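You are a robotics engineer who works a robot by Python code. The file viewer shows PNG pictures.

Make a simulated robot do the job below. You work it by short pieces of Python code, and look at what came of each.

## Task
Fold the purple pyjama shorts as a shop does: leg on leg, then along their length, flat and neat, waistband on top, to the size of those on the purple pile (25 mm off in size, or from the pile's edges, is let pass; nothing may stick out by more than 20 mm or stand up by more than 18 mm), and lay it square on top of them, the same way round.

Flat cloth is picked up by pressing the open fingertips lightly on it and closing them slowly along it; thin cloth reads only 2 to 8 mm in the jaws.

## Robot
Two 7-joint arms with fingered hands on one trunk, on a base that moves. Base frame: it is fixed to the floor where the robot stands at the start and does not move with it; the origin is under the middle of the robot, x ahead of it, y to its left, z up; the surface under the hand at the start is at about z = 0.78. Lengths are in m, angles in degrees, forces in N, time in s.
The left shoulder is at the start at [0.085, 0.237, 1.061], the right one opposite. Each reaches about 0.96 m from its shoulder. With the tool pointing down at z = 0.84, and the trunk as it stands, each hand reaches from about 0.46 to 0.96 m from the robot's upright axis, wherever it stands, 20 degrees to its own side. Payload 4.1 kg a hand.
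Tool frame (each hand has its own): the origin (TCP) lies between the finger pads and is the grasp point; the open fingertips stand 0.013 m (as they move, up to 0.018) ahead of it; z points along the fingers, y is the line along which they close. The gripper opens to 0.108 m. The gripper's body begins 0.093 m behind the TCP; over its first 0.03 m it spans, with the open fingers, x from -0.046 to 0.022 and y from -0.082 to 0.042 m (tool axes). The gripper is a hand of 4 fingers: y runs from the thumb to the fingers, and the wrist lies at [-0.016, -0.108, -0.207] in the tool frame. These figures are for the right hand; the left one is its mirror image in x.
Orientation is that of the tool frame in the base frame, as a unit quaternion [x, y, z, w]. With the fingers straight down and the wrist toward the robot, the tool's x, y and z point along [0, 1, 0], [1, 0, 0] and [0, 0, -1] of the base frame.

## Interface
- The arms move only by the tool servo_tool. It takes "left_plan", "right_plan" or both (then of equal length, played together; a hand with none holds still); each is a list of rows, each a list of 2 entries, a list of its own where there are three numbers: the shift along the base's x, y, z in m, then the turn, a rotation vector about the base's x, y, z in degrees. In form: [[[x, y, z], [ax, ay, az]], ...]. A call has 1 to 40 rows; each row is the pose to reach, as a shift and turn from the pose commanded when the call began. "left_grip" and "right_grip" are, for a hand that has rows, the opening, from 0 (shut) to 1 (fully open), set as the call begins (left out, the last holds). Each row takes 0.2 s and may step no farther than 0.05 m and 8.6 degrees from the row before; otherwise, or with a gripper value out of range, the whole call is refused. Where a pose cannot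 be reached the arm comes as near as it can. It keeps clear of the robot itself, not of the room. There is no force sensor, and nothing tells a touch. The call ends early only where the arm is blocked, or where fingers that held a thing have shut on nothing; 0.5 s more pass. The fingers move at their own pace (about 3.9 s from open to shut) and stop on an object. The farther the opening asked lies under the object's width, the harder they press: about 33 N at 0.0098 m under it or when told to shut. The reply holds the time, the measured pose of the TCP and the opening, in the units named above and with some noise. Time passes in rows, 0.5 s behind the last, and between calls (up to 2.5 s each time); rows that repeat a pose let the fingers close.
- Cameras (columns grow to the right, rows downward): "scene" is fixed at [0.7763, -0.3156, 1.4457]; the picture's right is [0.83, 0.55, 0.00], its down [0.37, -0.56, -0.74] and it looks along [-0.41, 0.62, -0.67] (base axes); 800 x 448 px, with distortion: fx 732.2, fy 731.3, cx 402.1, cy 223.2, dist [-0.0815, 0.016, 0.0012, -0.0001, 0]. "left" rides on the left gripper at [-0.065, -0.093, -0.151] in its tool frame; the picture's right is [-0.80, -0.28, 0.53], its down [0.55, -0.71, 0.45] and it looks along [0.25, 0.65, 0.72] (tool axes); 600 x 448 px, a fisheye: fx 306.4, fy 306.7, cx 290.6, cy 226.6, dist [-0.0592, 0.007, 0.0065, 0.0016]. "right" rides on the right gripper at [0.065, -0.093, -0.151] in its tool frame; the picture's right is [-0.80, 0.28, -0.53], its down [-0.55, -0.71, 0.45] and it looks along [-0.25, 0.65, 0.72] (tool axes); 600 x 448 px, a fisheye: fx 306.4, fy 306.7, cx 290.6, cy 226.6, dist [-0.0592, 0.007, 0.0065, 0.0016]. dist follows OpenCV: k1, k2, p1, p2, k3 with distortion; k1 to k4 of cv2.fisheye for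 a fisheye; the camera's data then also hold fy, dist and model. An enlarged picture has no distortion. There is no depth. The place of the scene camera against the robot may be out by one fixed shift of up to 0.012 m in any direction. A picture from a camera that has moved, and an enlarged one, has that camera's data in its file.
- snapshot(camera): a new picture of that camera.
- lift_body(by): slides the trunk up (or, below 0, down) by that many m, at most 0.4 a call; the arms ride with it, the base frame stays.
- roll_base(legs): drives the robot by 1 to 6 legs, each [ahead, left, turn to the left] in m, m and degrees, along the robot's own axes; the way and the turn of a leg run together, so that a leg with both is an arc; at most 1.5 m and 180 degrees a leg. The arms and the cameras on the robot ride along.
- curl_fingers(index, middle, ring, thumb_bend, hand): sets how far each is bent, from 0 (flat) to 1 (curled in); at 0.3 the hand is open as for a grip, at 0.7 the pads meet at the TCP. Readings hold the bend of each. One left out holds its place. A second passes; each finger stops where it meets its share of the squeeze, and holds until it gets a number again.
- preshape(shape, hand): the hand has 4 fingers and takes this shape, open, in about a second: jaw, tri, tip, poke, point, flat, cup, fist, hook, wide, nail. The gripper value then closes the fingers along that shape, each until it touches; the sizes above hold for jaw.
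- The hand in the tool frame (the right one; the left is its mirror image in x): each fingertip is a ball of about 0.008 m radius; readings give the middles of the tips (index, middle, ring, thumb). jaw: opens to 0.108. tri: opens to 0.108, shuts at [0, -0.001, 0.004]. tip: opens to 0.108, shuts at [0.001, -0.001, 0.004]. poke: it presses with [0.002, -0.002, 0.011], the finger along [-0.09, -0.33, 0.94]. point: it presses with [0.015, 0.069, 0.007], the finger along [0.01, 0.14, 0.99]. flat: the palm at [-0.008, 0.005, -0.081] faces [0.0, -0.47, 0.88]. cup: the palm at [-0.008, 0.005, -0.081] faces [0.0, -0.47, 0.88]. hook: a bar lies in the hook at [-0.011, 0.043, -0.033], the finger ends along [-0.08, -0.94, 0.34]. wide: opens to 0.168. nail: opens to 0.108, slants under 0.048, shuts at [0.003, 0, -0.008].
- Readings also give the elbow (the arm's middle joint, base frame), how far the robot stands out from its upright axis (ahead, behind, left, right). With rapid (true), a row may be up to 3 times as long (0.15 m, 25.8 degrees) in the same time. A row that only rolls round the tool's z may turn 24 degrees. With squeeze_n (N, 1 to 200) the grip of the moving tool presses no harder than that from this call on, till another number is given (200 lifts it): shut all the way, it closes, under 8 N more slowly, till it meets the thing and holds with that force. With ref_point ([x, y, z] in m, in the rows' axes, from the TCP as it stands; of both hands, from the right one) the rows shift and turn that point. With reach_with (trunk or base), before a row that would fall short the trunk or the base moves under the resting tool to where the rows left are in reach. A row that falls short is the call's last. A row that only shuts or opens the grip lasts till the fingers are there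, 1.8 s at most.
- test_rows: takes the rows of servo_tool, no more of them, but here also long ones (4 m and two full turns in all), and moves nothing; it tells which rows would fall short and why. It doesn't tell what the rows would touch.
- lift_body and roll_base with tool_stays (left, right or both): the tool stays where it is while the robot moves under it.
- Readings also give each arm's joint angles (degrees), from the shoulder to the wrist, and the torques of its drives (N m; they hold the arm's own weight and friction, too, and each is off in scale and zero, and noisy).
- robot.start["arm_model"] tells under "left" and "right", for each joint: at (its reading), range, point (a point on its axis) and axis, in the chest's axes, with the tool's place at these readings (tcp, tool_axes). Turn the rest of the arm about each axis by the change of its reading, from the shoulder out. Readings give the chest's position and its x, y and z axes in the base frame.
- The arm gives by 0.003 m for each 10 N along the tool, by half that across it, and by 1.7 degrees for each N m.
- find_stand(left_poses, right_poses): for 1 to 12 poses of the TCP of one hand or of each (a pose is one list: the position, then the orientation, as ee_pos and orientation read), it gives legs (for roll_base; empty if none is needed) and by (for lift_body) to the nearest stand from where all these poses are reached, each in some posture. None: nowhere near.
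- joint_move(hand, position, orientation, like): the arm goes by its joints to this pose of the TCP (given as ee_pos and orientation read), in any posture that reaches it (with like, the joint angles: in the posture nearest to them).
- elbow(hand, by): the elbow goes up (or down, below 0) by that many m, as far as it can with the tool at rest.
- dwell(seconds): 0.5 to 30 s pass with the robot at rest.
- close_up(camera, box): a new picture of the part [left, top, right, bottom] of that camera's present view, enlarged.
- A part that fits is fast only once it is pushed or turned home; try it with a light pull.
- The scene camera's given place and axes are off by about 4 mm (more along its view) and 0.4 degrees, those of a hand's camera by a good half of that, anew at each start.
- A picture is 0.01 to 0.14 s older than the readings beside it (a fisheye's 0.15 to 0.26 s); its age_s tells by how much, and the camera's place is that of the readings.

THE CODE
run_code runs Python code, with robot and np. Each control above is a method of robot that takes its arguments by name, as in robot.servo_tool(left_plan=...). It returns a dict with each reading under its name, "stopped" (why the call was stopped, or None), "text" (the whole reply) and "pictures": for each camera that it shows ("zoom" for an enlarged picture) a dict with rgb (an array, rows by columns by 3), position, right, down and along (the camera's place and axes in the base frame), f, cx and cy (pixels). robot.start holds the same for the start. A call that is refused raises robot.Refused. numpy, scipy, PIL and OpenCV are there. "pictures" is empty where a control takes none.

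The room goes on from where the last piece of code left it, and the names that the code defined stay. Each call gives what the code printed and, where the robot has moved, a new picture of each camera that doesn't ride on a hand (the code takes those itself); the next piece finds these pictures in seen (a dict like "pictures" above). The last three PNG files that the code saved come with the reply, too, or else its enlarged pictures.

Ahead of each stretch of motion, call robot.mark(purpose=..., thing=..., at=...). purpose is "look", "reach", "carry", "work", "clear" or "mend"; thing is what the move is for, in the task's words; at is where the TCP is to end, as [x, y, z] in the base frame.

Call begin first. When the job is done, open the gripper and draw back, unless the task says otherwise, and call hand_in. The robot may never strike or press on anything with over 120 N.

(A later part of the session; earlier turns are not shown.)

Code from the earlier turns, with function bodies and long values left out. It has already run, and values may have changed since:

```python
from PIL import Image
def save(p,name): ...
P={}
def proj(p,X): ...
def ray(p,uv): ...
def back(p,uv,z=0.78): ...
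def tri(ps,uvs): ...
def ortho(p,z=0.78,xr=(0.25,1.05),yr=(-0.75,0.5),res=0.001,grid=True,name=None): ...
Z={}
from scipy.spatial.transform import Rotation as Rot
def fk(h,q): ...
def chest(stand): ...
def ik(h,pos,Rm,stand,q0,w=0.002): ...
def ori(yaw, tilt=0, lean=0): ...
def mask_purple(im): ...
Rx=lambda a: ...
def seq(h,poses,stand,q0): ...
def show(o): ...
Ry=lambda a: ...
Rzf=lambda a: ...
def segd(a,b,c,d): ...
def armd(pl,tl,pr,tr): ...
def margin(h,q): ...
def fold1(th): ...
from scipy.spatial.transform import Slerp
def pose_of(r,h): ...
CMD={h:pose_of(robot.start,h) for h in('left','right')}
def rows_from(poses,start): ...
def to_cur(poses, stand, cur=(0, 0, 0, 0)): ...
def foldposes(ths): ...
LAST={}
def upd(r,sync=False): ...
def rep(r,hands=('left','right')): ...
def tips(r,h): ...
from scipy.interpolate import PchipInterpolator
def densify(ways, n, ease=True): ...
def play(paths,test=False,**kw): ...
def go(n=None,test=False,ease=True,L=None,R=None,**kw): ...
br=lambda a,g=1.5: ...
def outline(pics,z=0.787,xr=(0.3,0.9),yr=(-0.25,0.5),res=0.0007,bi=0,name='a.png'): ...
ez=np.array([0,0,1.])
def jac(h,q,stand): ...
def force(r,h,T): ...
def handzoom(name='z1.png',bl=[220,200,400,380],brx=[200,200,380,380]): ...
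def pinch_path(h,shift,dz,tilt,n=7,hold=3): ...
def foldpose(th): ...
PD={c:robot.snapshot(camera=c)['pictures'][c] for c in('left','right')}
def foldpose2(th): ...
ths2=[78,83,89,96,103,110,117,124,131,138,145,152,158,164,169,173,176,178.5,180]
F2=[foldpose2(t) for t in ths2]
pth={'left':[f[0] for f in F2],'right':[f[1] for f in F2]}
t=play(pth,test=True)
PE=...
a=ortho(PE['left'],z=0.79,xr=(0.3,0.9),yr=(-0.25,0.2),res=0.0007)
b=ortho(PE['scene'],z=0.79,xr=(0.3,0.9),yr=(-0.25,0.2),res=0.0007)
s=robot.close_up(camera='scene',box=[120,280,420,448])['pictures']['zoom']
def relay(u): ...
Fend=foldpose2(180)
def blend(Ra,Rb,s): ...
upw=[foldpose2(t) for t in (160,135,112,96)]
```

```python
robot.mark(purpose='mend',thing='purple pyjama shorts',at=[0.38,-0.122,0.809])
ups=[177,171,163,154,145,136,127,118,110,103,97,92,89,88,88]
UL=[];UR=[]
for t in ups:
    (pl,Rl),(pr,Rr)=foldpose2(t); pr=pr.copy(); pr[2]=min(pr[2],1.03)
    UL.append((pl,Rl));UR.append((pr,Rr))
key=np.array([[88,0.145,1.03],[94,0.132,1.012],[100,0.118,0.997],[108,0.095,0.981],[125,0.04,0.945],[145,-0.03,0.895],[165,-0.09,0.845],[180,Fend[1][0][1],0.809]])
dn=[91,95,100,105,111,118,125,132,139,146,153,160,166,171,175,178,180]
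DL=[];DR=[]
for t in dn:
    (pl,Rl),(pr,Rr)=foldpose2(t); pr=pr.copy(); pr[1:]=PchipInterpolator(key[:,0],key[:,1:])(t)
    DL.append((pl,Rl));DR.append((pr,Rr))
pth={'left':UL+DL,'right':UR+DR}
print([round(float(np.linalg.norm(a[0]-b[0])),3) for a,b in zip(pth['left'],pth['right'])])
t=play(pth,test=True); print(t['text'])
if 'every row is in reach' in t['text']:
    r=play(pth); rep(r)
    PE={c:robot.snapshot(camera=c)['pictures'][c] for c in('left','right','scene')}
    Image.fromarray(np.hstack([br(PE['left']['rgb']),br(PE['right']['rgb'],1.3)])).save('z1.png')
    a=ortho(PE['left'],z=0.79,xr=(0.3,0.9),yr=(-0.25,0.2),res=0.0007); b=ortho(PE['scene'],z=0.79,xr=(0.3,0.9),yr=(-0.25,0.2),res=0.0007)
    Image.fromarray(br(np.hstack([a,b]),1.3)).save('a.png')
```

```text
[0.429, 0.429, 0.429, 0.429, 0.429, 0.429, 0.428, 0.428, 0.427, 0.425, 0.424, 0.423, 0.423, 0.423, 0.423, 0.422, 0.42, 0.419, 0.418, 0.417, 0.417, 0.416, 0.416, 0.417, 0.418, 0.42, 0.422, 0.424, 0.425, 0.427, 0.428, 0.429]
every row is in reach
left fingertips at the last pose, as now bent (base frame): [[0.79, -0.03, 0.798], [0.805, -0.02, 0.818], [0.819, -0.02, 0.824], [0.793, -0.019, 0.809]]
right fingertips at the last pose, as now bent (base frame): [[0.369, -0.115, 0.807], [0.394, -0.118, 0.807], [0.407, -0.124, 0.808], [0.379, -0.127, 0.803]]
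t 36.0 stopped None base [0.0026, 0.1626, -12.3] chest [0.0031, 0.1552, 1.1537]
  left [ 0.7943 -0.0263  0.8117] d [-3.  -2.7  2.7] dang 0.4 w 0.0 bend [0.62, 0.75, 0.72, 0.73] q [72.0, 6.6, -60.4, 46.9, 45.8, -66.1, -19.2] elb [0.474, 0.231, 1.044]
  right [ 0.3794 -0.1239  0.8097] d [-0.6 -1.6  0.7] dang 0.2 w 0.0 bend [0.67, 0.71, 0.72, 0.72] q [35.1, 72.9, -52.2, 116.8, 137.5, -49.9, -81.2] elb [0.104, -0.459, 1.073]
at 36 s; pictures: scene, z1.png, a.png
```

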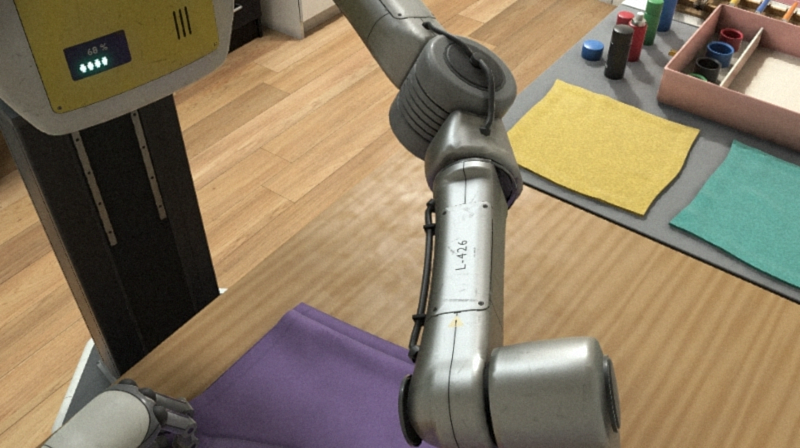

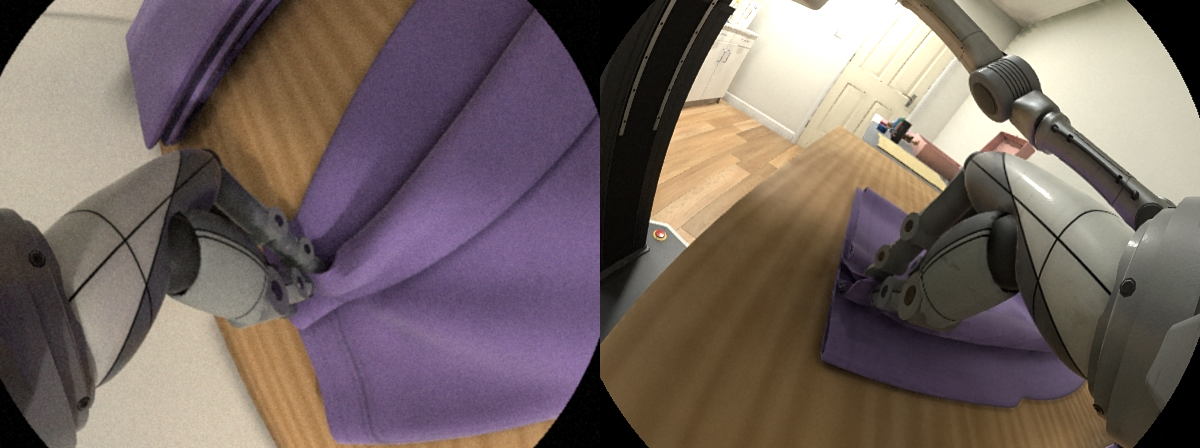

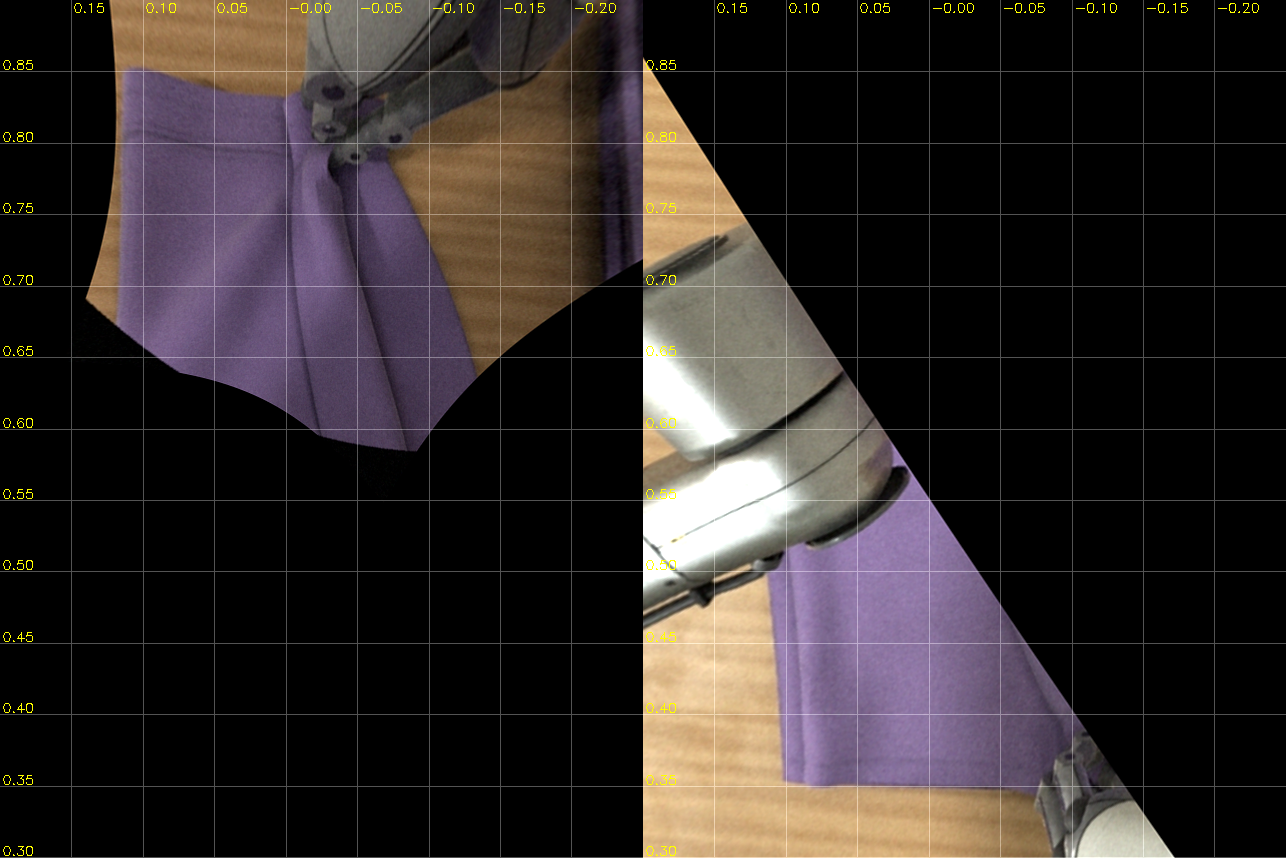

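```python
zl=robot.close_up(camera='right',box=[225,175,305,255])['pictures']['zoom']
zr=robot.close_up(camera='right',box=[215,240,315,340])['pictures']['zoom']
Image.fromarray(np.hstack([br(zl['rgb']),br(zr['rgb'])])).save('z1.png')
s=robot.close_up(camera='scene',box=[250,285,420,380])['pictures']['zoom']; save(s,'z2.png')
```

```text
at 37 s; pictures: z1.png, z2.png
```

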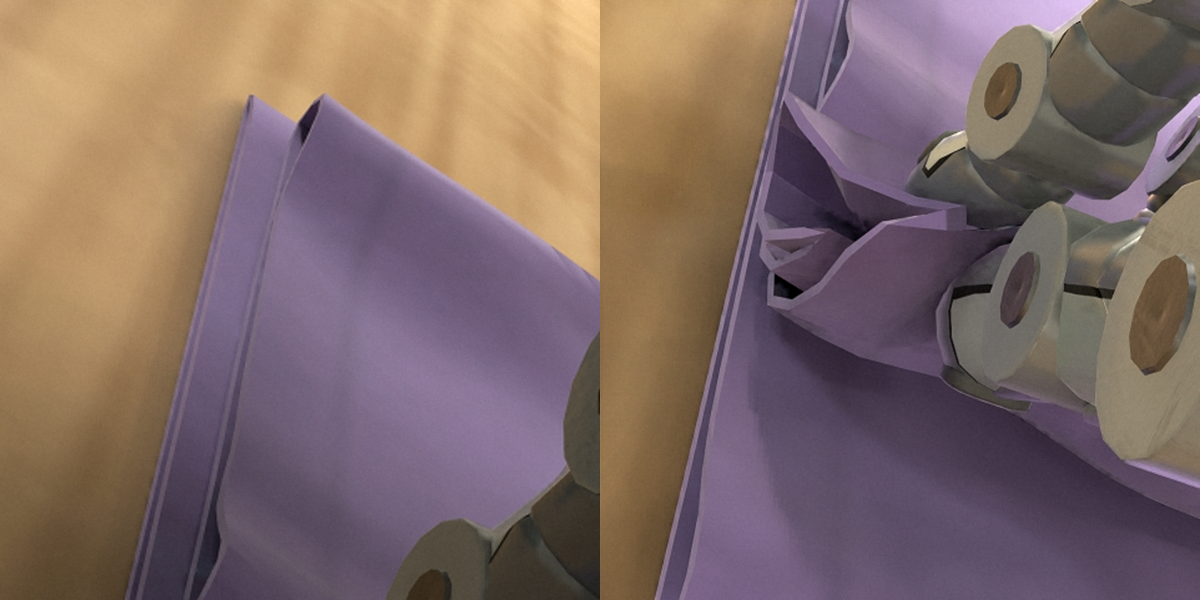

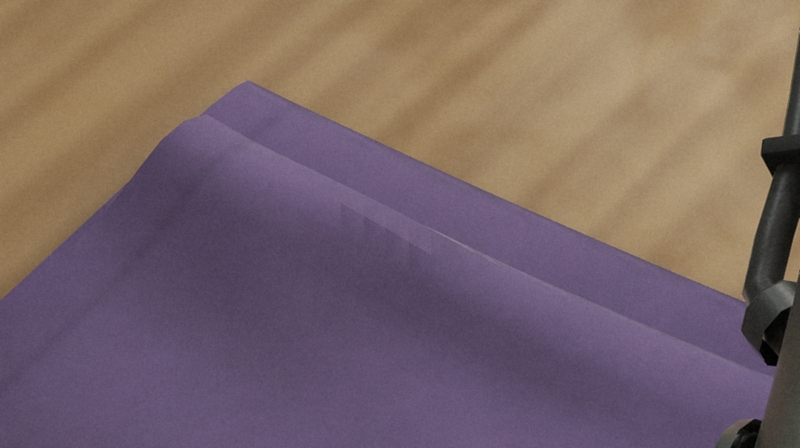

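```python
robot.mark(purpose='clear',thing='purple pyjama shorts',at=[0.39,-0.15,0.87])
pl0,Rl0=CMD['left'];pr0,Rr0=CMD['right']
prof=[(-0.002,0.001),(-0.005,0.002),(-0.008,0.003),(-0.011,0.004),(-0.014,0.005),(-0.017,0.007),(-0.020,0.009),(-0.024,0.013),(-0.028,0.022),(-0.031,0.036),(-0.032,0.052),(-0.032,0.066),(-0.032,0.074)]
pth={'left':[(pl0+np.array([0,a,b]),Ry(-0.35*i)@Rl0) for i,(a,b) in enumerate(prof)],'right':[(pr0+np.array([0.0,a,b]),Rx(-0.8*i)@Rr0) for i,(a,b) in enumerate(prof)]}
t=play(pth,test=True); print(t['text'])
def views(z=0.79,xr=(0.3,0.9),yr=(-0.25,0.2),cams=('left','scene'),res=0.0007):
    V={c:robot.snapshot(camera=c)['pictures'][c] for c in('left','right','scene')}
    Image.fromarray(np.hstack([br(V['left']['rgb']),br(V['right']['rgb'],1.3)])).save('z1.png')
    Image.fromarray(br(np.hstack([ortho(V[c],z=z,xr=xr,yr=yr,res=res) for c in cams]),1.3)).save('a.png')
    return V
if 'every row is in reach' in t['text']:
    r=play(pth,left_grip=0.4,right_grip=0.4); rep(r)
    PF=views()
```

```text
every row is in reach
left fingertips at the last pose, as now bent (base frame): [[0.79, -0.064, 0.869], [0.802, -0.049, 0.895], [0.819, -0.054, 0.898], [0.793, -0.056, 0.883]]
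right fingertips at the last pose, as now bent (base frame): [[0.369, -0.147, 0.88], [0.394, -0.15, 0.88], [0.407, -0.157, 0.882], [0.379, -0.16, 0.878]]
t 40.4 stopped None base [0.0026, 0.1626, -12.3] chest [0.0032, 0.1549, 1.1551]
  left [ 0.7954 -0.0558  0.8851] d [-1.9 -0.2  2.1] dang 0.1 w 0.0441 bend [0.54, 0.54, 0.54, 0.52] q [77.5, 6.6, -60.6, 49.5, 45.5, -70.0, -15.9] elb [0.48, 0.218, 1.081]
  right [ 0.3797 -0.1536  0.8835] d [-0.3  0.7  0.5] dang 0.4 w 0.0441 bend [0.54, 0.54, 0.54, 0.54] q [44.5, 82.3, -52.7, 124.4, 134.9, -50.8, -69.5] elb [0.095, -0.471, 1.149]
at 40 s; pictures: scene, z1.png, a.png
```

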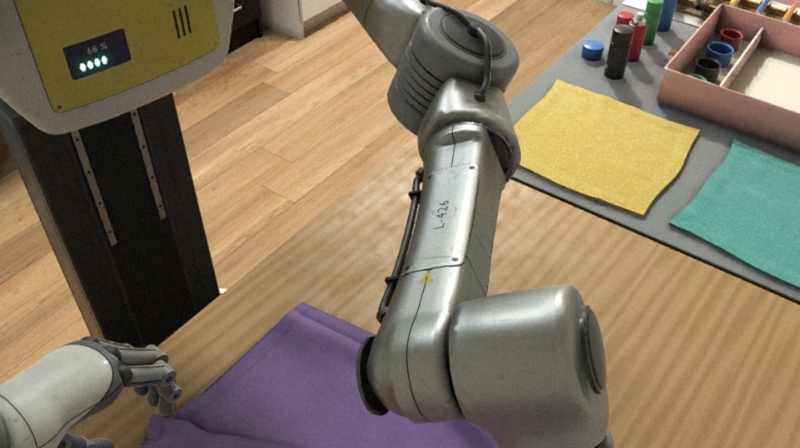

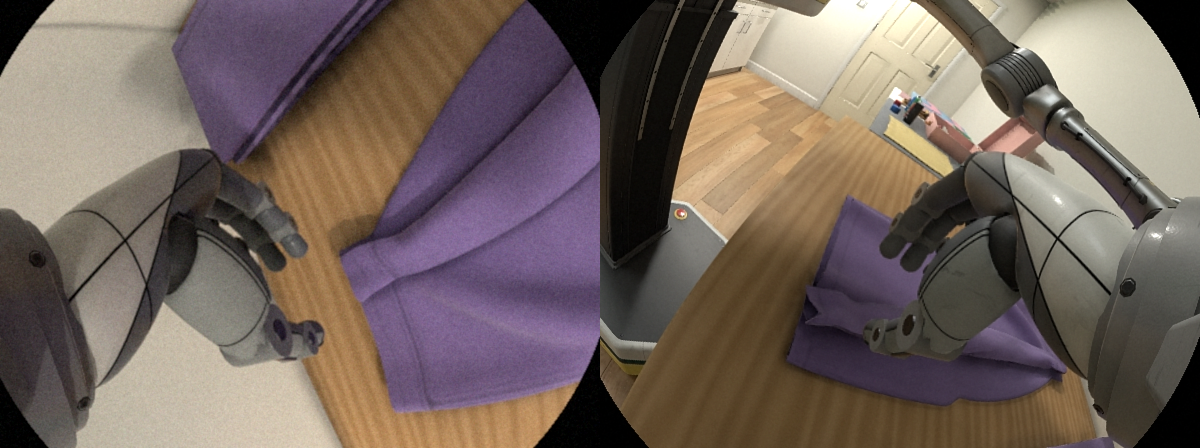

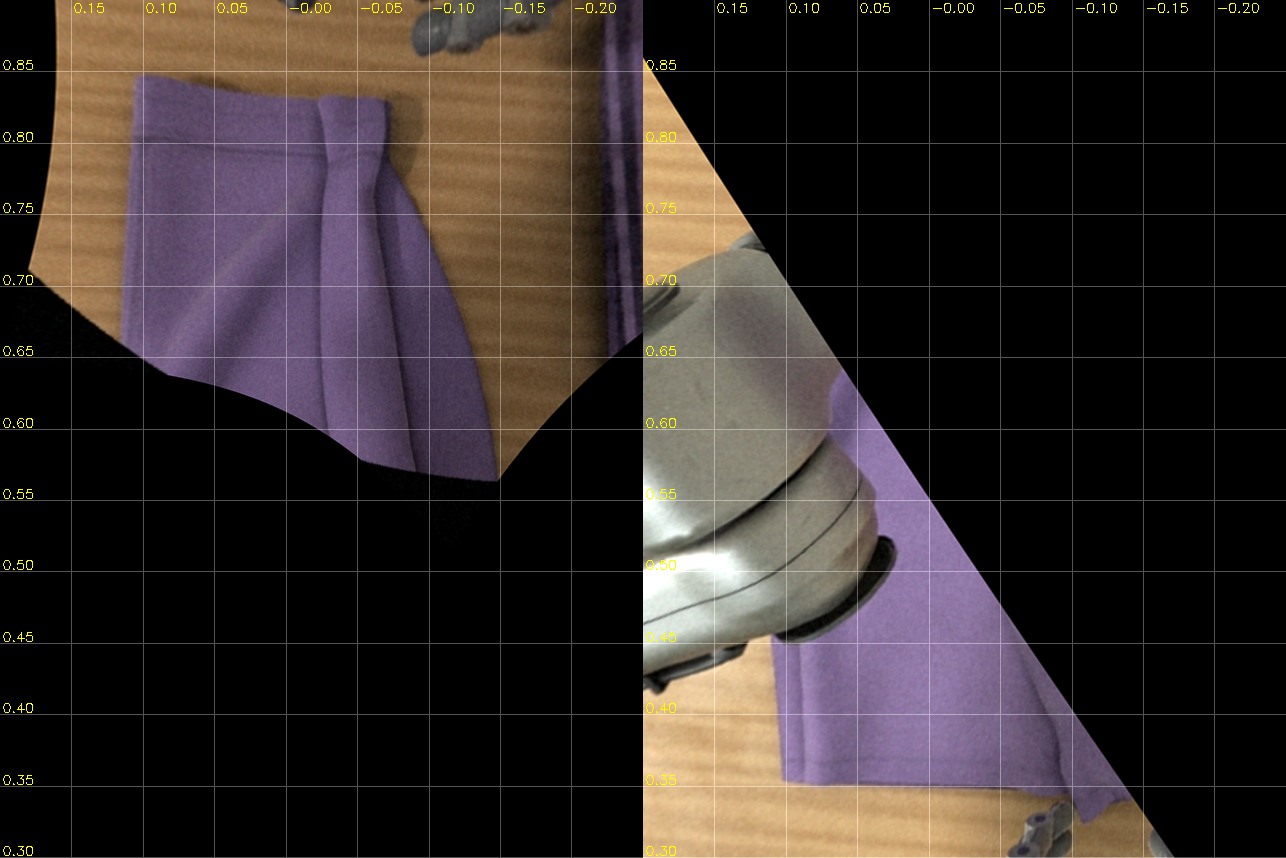

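```python
def tcp_for(h,Rm,tip,k=0):
    return np.array(tip)-Rm@np.array(LAST[h+'_fingertips'])[k]
RLs=Ry(-11)@ori(-78,-12); RRs=ori(80,-12)
TL={h:np.array(LAST[h+'_fingertips']) for h in('left','right')}
print((TL['left']@RLs.T).round(4),(TL['right']@RRs.T).round(4))
pL=tcp_for('left',RLs,(0.705,-0.036,0.812)); pR=tcp_for('right',RRs,(0.452,-0.071,0.814))
print(pL,pR)
sw=np.array([0,-0.10,-0.012])
t=go(L=[(pL+ez*0.03,RLs),(pL,RLs),(pL+sw,RLs)],R=[(pR+ez*0.03+np.array([-0.01,-0.005,0]),RRs),(pR,RRs),(pR+sw*np.array([1,1.25,1]),RRs)],test=True); print(t['text'])
if 'every row is in reach' in t['text']:
    robot.mark(purpose='mend',thing='purple pyjama shorts',at=[float(v) for v in pR])
    r=go(L=[(pL+ez*0.035+np.array([0.015,-0.005,0]),RLs),(pL,RLs)],R=[(pR+ez*0.035+np.array([-0.01,-0.005,0]),RRs),(pR,RRs)],n=10); rep(r)
    for h in('left','right'): print(h,tips(r,h).round(4).tolist())
    T0={h:np.array(r[h+'_joint torques']) for h in('left','right')}
    PG=views()
    handzoom('z2.png',bl=[220,160,440,380],brx=[160,160,380,380])
```

```text
[[-0.0011 -0.0283 -0.0113]
 [ 0.0166 -0.0258 -0.0084]
 [ 0.0327 -0.022   0.0006]
 [-0.004   0.0295  0.0028]] [[-0.0033  0.0286 -0.0092]
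 [ 0.0147  0.0264 -0.0106]
 [ 0.0313  0.023  -0.0064]
 [-0.0036 -0.03    0.003 ]]
[ 0.70614857 -0.00766547  0.82328428] [ 0.4552858  -0.09958723  0.82323653]
every row is in reach
left fingertips at the last pose, as now bent (base frame): [[0.703, -0.137, 0.802], [0.721, -0.134, 0.805], [0.737, -0.131, 0.813], [0.699, -0.079, 0.816]]
right fingertips at the last pose, as now bent (base frame): [[0.452, -0.196, 0.801], [0.47, -0.198, 0.801], [0.487, -0.201, 0.805], [0.452, -0.254, 0.815]]
t 43.5 stopped None base [0.0026, 0.1626, -12.3] chest [0.0037, 0.1559, 1.1551]
  left [ 0.7045 -0.009   0.8249] d [-1.6 -1.3  1.6] dang 0.1 w 0.0441 bend [0.54, 0.54, 0.54, 0.52] q [58.7, 19.2, -49.9, 81.1, 50.0, -73.5, -7.7] elb [0.475, 0.34, 0.989]
  right [ 0.4552 -0.0993  0.8235] d [-0.1  0.3  0.3] dang 0.3 w 0.0441 bend [0.54, 0.54, 0.54, 0.54] q [61.7, 62.0, -73.2, 126.5, 82.8, -57.6, -17.7] elb [0.233, -0.417, 1.115]
left [[0.7033, -0.0373, 0.8136], [0.7211, -0.0348, 0.8165], [0.7371, -0.0311, 0.8256], [0.7005, 0.0206, 0.8277]]
right [[0.4518, -0.0707, 0.8143], [0.4698, -0.0729, 0.813], [0.4864, -0.0762, 0.8171], [0.4517, -0.1293, 0.8265]]
at 44 s; pictures: scene, z1.png, a.png, z2.png
```

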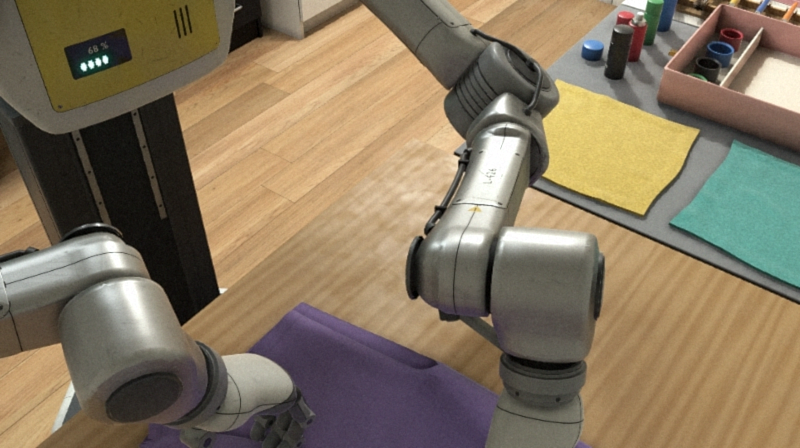

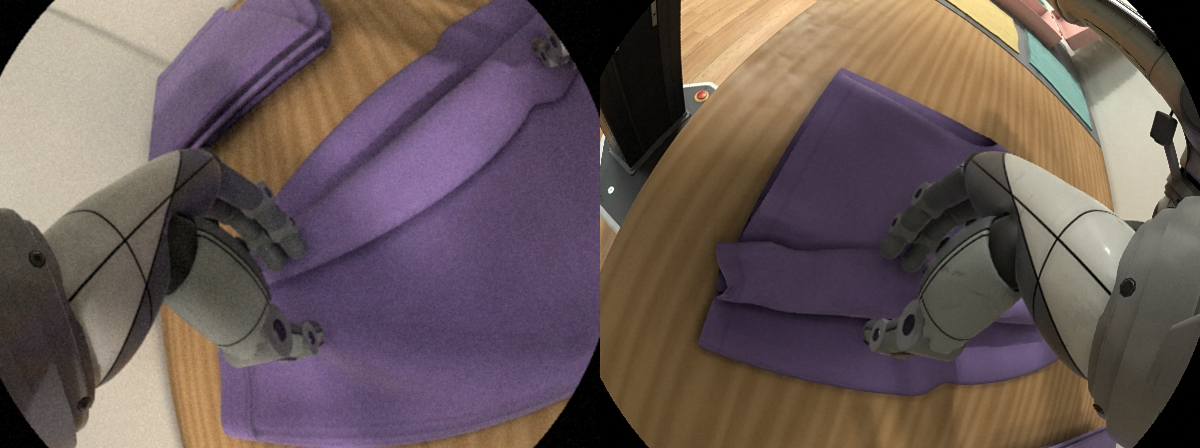

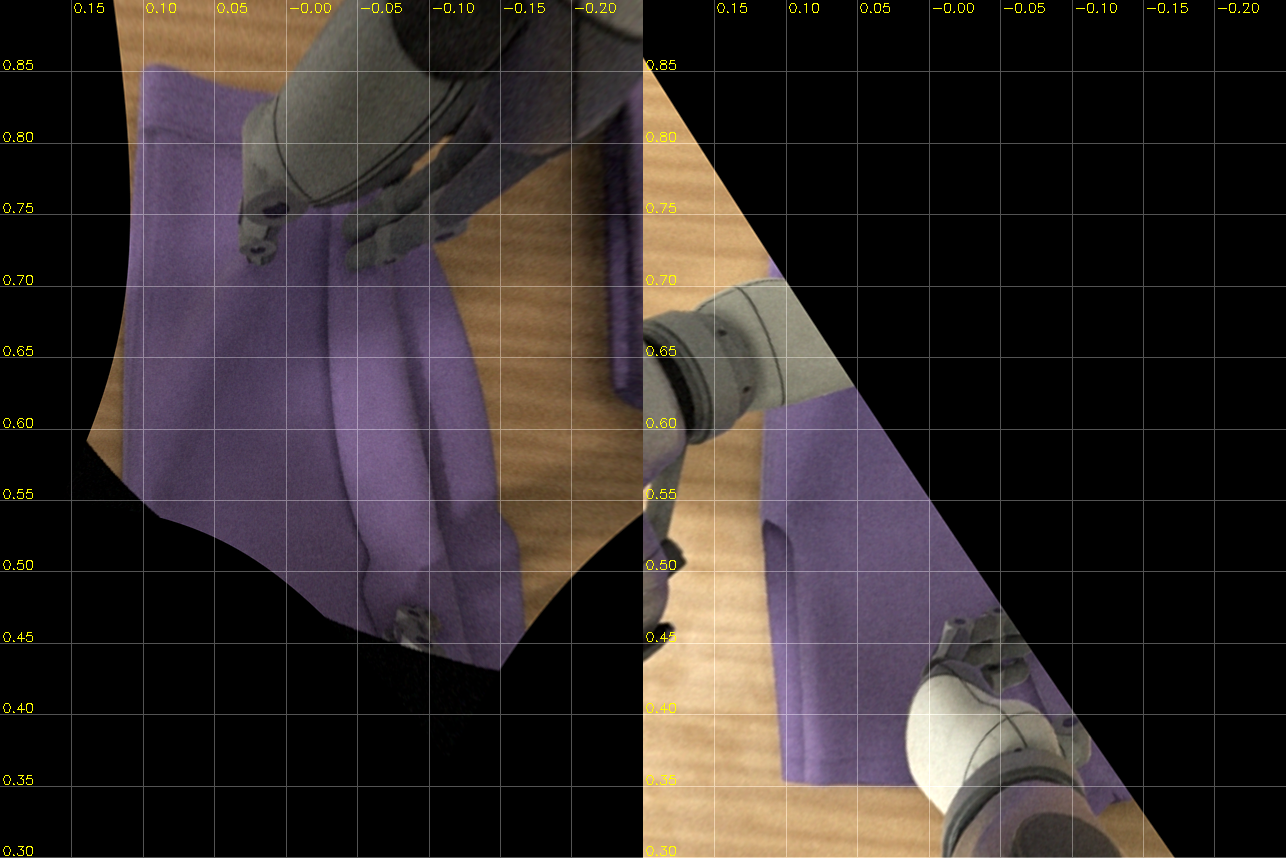

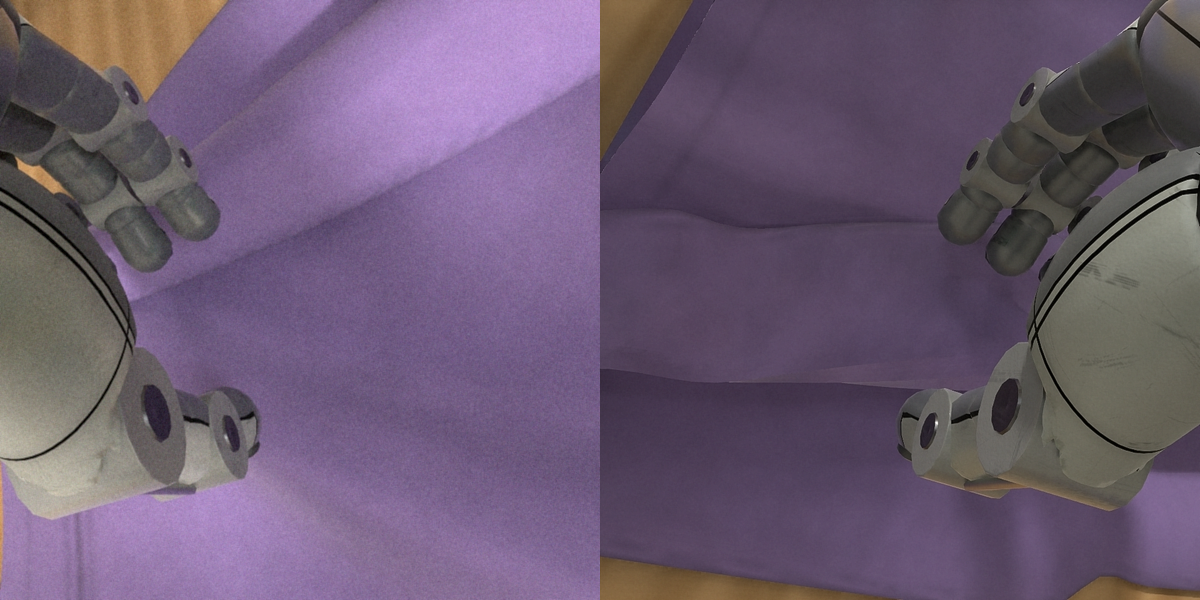

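```python
r=go(L=[(pL-ez*0.0175+np.array([0,0.002,0]),RLs)],R=[(pR-ez*0.0168,RRs)],n=4); rep(r)
for h in('left','right'): print(h,tips(r,h).round(4).tolist(),force(r,h,T0[h]).round(1))
handzoom('z2.png',bl=[220,160,440,380],brx=[160,160,380,380]);
```

```text
t 44.7 stopped None base [0.0026, 0.1626, -12.3] chest [0.0036, 0.156, 1.1543]
  left [ 0.7045 -0.0068  0.808 ] d [-1.6 -1.1  2.2] dang 0.1 w 0.0441 bend [0.54, 0.54, 0.54, 0.52] q [57.6, 18.9, -50.5, 80.2, 49.3, -72.0, -8.2] elb [0.471, 0.342, 0.98]
  right [ 0.4549 -0.0994  0.8068] d [-0.4  0.2  0.4] dang 0.3 w 0.0441 bend [0.54, 0.54, 0.54, 0.54] q [61.2, 61.4, -75.2, 125.6, 81.2, -55.9, -18.0] elb [0.235, -0.415, 1.109]
left [[0.7033, -0.0351, 0.7967], [0.7211, -0.0326, 0.7996], [0.7371, -0.0289, 0.8087], [0.7005, 0.0228, 0.8108]] [ 1.1 -0.3  0.7]
right [[0.4515, -0.0708, 0.7977], [0.4696, -0.0733, 0.7967], [0.4861, -0.0763, 0.8005], [0.4514, -0.1294, 0.8097]] [-1.1 -0.9  2.6]
at 45 s; pictures: scene, z2.png
```

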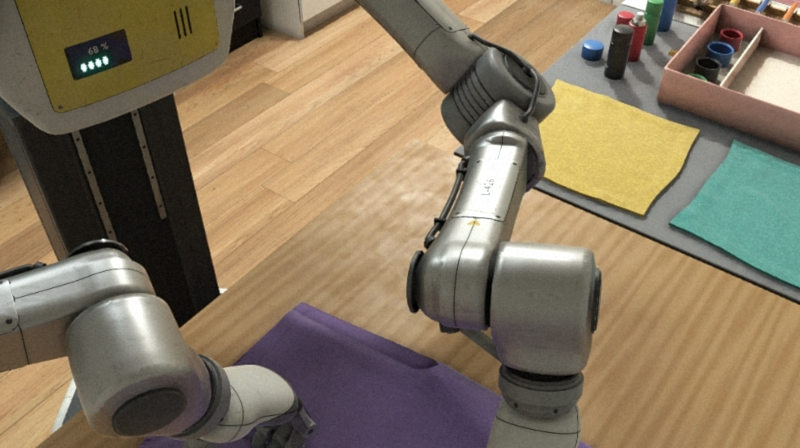

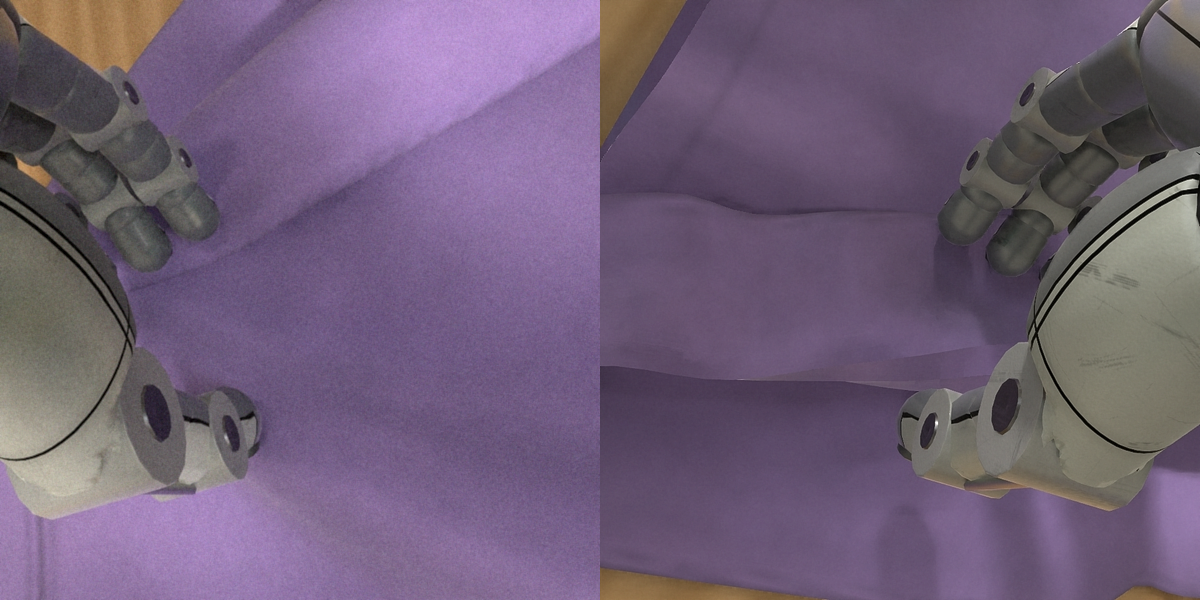

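```python
robot.mark(purpose='mend',thing='purple pyjama shorts',at=[0.452,-0.21,0.81])
r=go(L=[(CMD['left'][0]+np.array([0.004,-0.033,-0.0002]),RLs)],R=[(CMD['right'][0]+np.array([0.002,-0.04,-0.0004]),RRs)],n=7); rep(r)
for h in('left','right'): print(h,tips(r,h).round(4).tolist(),force(r,h,T0[h]).round(1))
PH=views(cams=('left','right'))
```

```text
t 46.6 stopped None base [0.0026, 0.1626, -12.3] chest [0.0035, 0.1558, 1.1543]
  left [ 0.7084 -0.0397  0.8076] d [-1.7 -1.   2. ] dang 0.1 w 0.0445 bend [0.54, 0.54, 0.54, 0.52] q [60.5, 14.7, -51.3, 73.7, 49.2, -70.4, -8.8] elb [0.472, 0.308, 0.99]
  right [ 0.4572 -0.1392  0.8066] d [-0.1  0.4  0.6] dang 0.3 w 0.0441 bend [0.54, 0.54, 0.54, 0.54] q [60.3, 65.4, -74.1, 123.6, 86.0, -55.3, -25.2] elb [0.213, -0.429, 1.119]
left [[0.7067, -0.0682, 0.7967], [0.7243, -0.0652, 0.7995], [0.741, -0.0618, 0.8083], [0.7044, -0.0101, 0.8104]] [ 0.8 -0.7  0.2]
right [[0.4538, -0.1106, 0.7975], [0.4719, -0.1131, 0.7965], [0.4884, -0.1161, 0.8003], [0.4537, -0.1692, 0.8095]] [ 1.9  0.8 -0.4]
at 47 s; pictures: scene, z1.png, a.png
```

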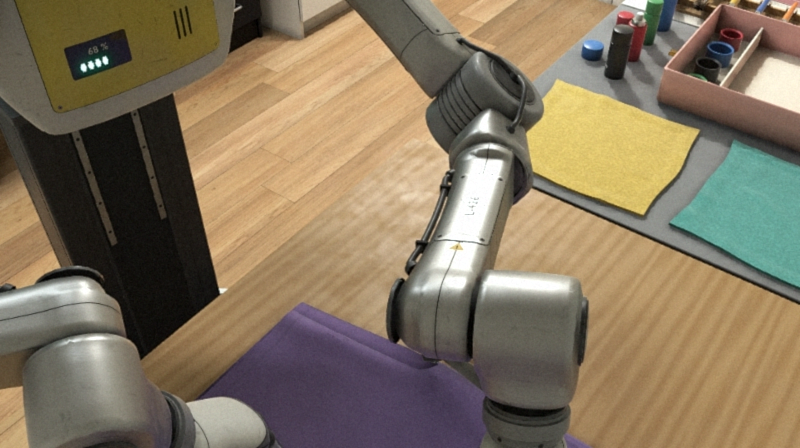

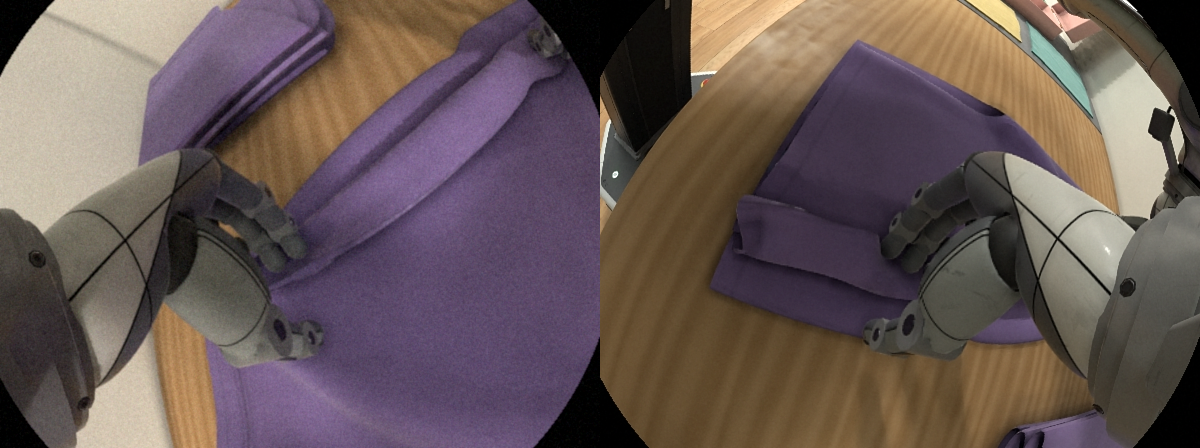

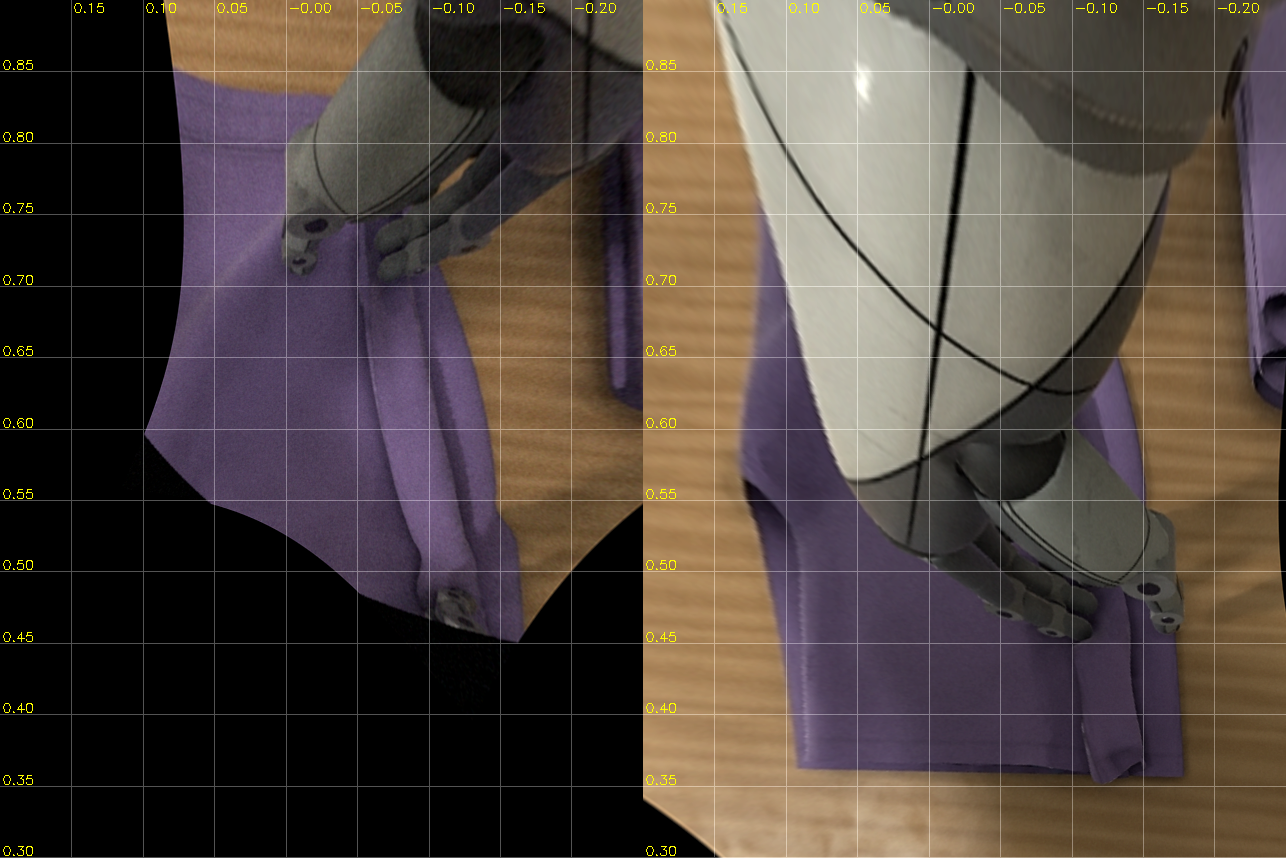

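```python
pl0=CMD['left'][0];pr0=CMD['right'][0]
Lw=[(pl0+np.array([0.006,-0.05,-0.0004]),RLs),(pl0+np.array([0.008,-0.066,0.002]),RLs),(pl0+np.array([0.0,-0.068,0.05]),RLs)]
Rw=[(pr0+np.array([0.003,-0.065,-0.0004]),RRs),(pr0+np.array([0.004,-0.082,0.002]),RRs),(pr0+np.array([0.008,-0.082,0.05]),RRs)]
t=go(L=Lw,R=Rw,n=17,test=True); print(t['text'])
if 'every row is in reach' in t['text']:
    r=go(L=Lw,R=Rw,n=17); rep(r)
    PH=views(cams=('left','right'))
```

```text
every row is in reach
left fingertips at the last pose, as now bent (base frame): [[0.707, -0.136, 0.847], [0.725, -0.132, 0.849], [0.741, -0.13, 0.858], [0.703, -0.078, 0.86]]
right fingertips at the last pose, as now bent (base frame): [[0.462, -0.193, 0.846], [0.48, -0.196, 0.846], [0.497, -0.198, 0.85], [0.462, -0.251, 0.859]]
t 50.5 stopped None base [0.0026, 0.1626, -12.3] chest [0.0035, 0.1551, 1.155]
  left [ 0.709  -0.1073  0.8575] d [-1.1 -0.6  1.9] dang 0.1 w 0.0445 bend [0.54, 0.54, 0.54, 0.52] q [69.7, 7.6, -51.6, 63.3, 52.0, -70.7, -8.0] elb [0.475, 0.243, 1.036]
  right [ 0.4649 -0.2215  0.8563] d [-0.4  0.1  0.3] dang 0.3 w 0.0441 bend [0.54, 0.54, 0.54, 0.54] q [63.0, 74.2, -70.0, 118.9, 100.8, -59.4, -39.9] elb [0.176, -0.449, 1.165]
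at 50 s; pictures: scene, z1.png, a.png
```

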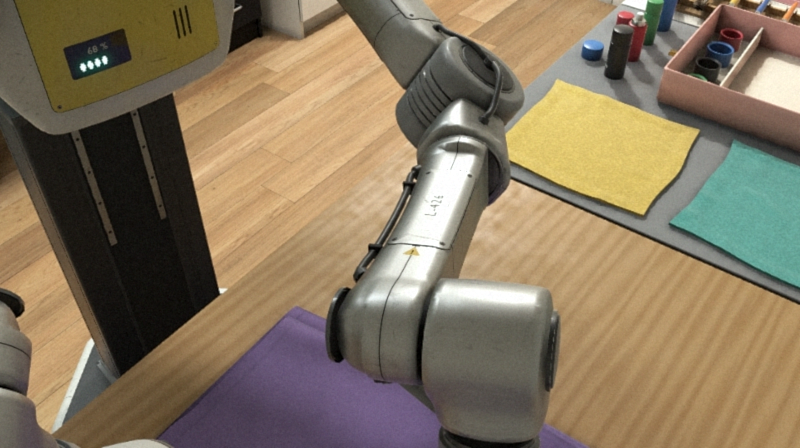

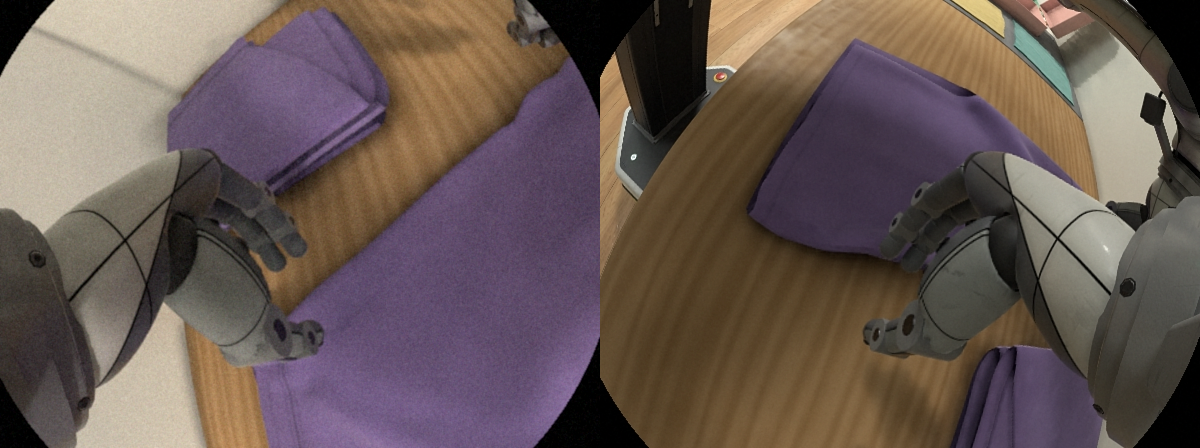

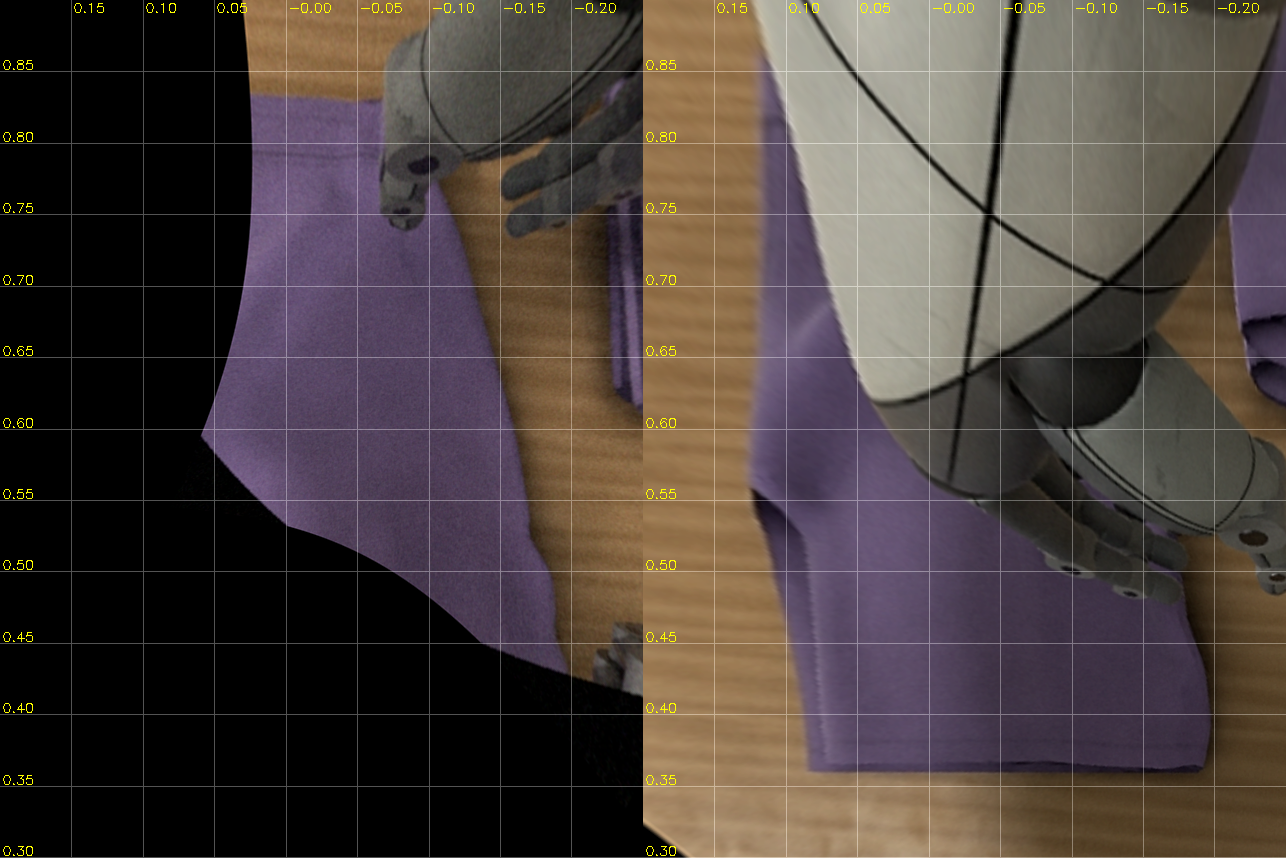

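```python
Z['l6']=robot.close_up(camera='left',box=[160,0,400,240])['pictures']['zoom']
Z['r6']=robot.close_up(camera='right',box=[340,310,500,448])['pictures']['zoom']
Z['r7']=robot.close_up(camera='right',box=[135,150,305,300])['pictures']['zoom']
Image.fromarray(np.hstack([br(Z['l6']['rgb']),br(Z['r6']['rgb'],1.4)])).save('z1.png')
Image.fromarray(br(Z['r7']['rgb'],1.6)).save('z2.png')
kw=dict(z=0.825,xr=(0.55,1.0),yr=(-0.58,-0.15),res=0.0007)
Image.fromarray(br(np.hstack([ortho(Z['l6'],**kw),ortho(Z['l5'],**kw)]),1.4)).save('a.png')
```

```text
at 50 s; pictures: z1.png, z2.png, a.png
```

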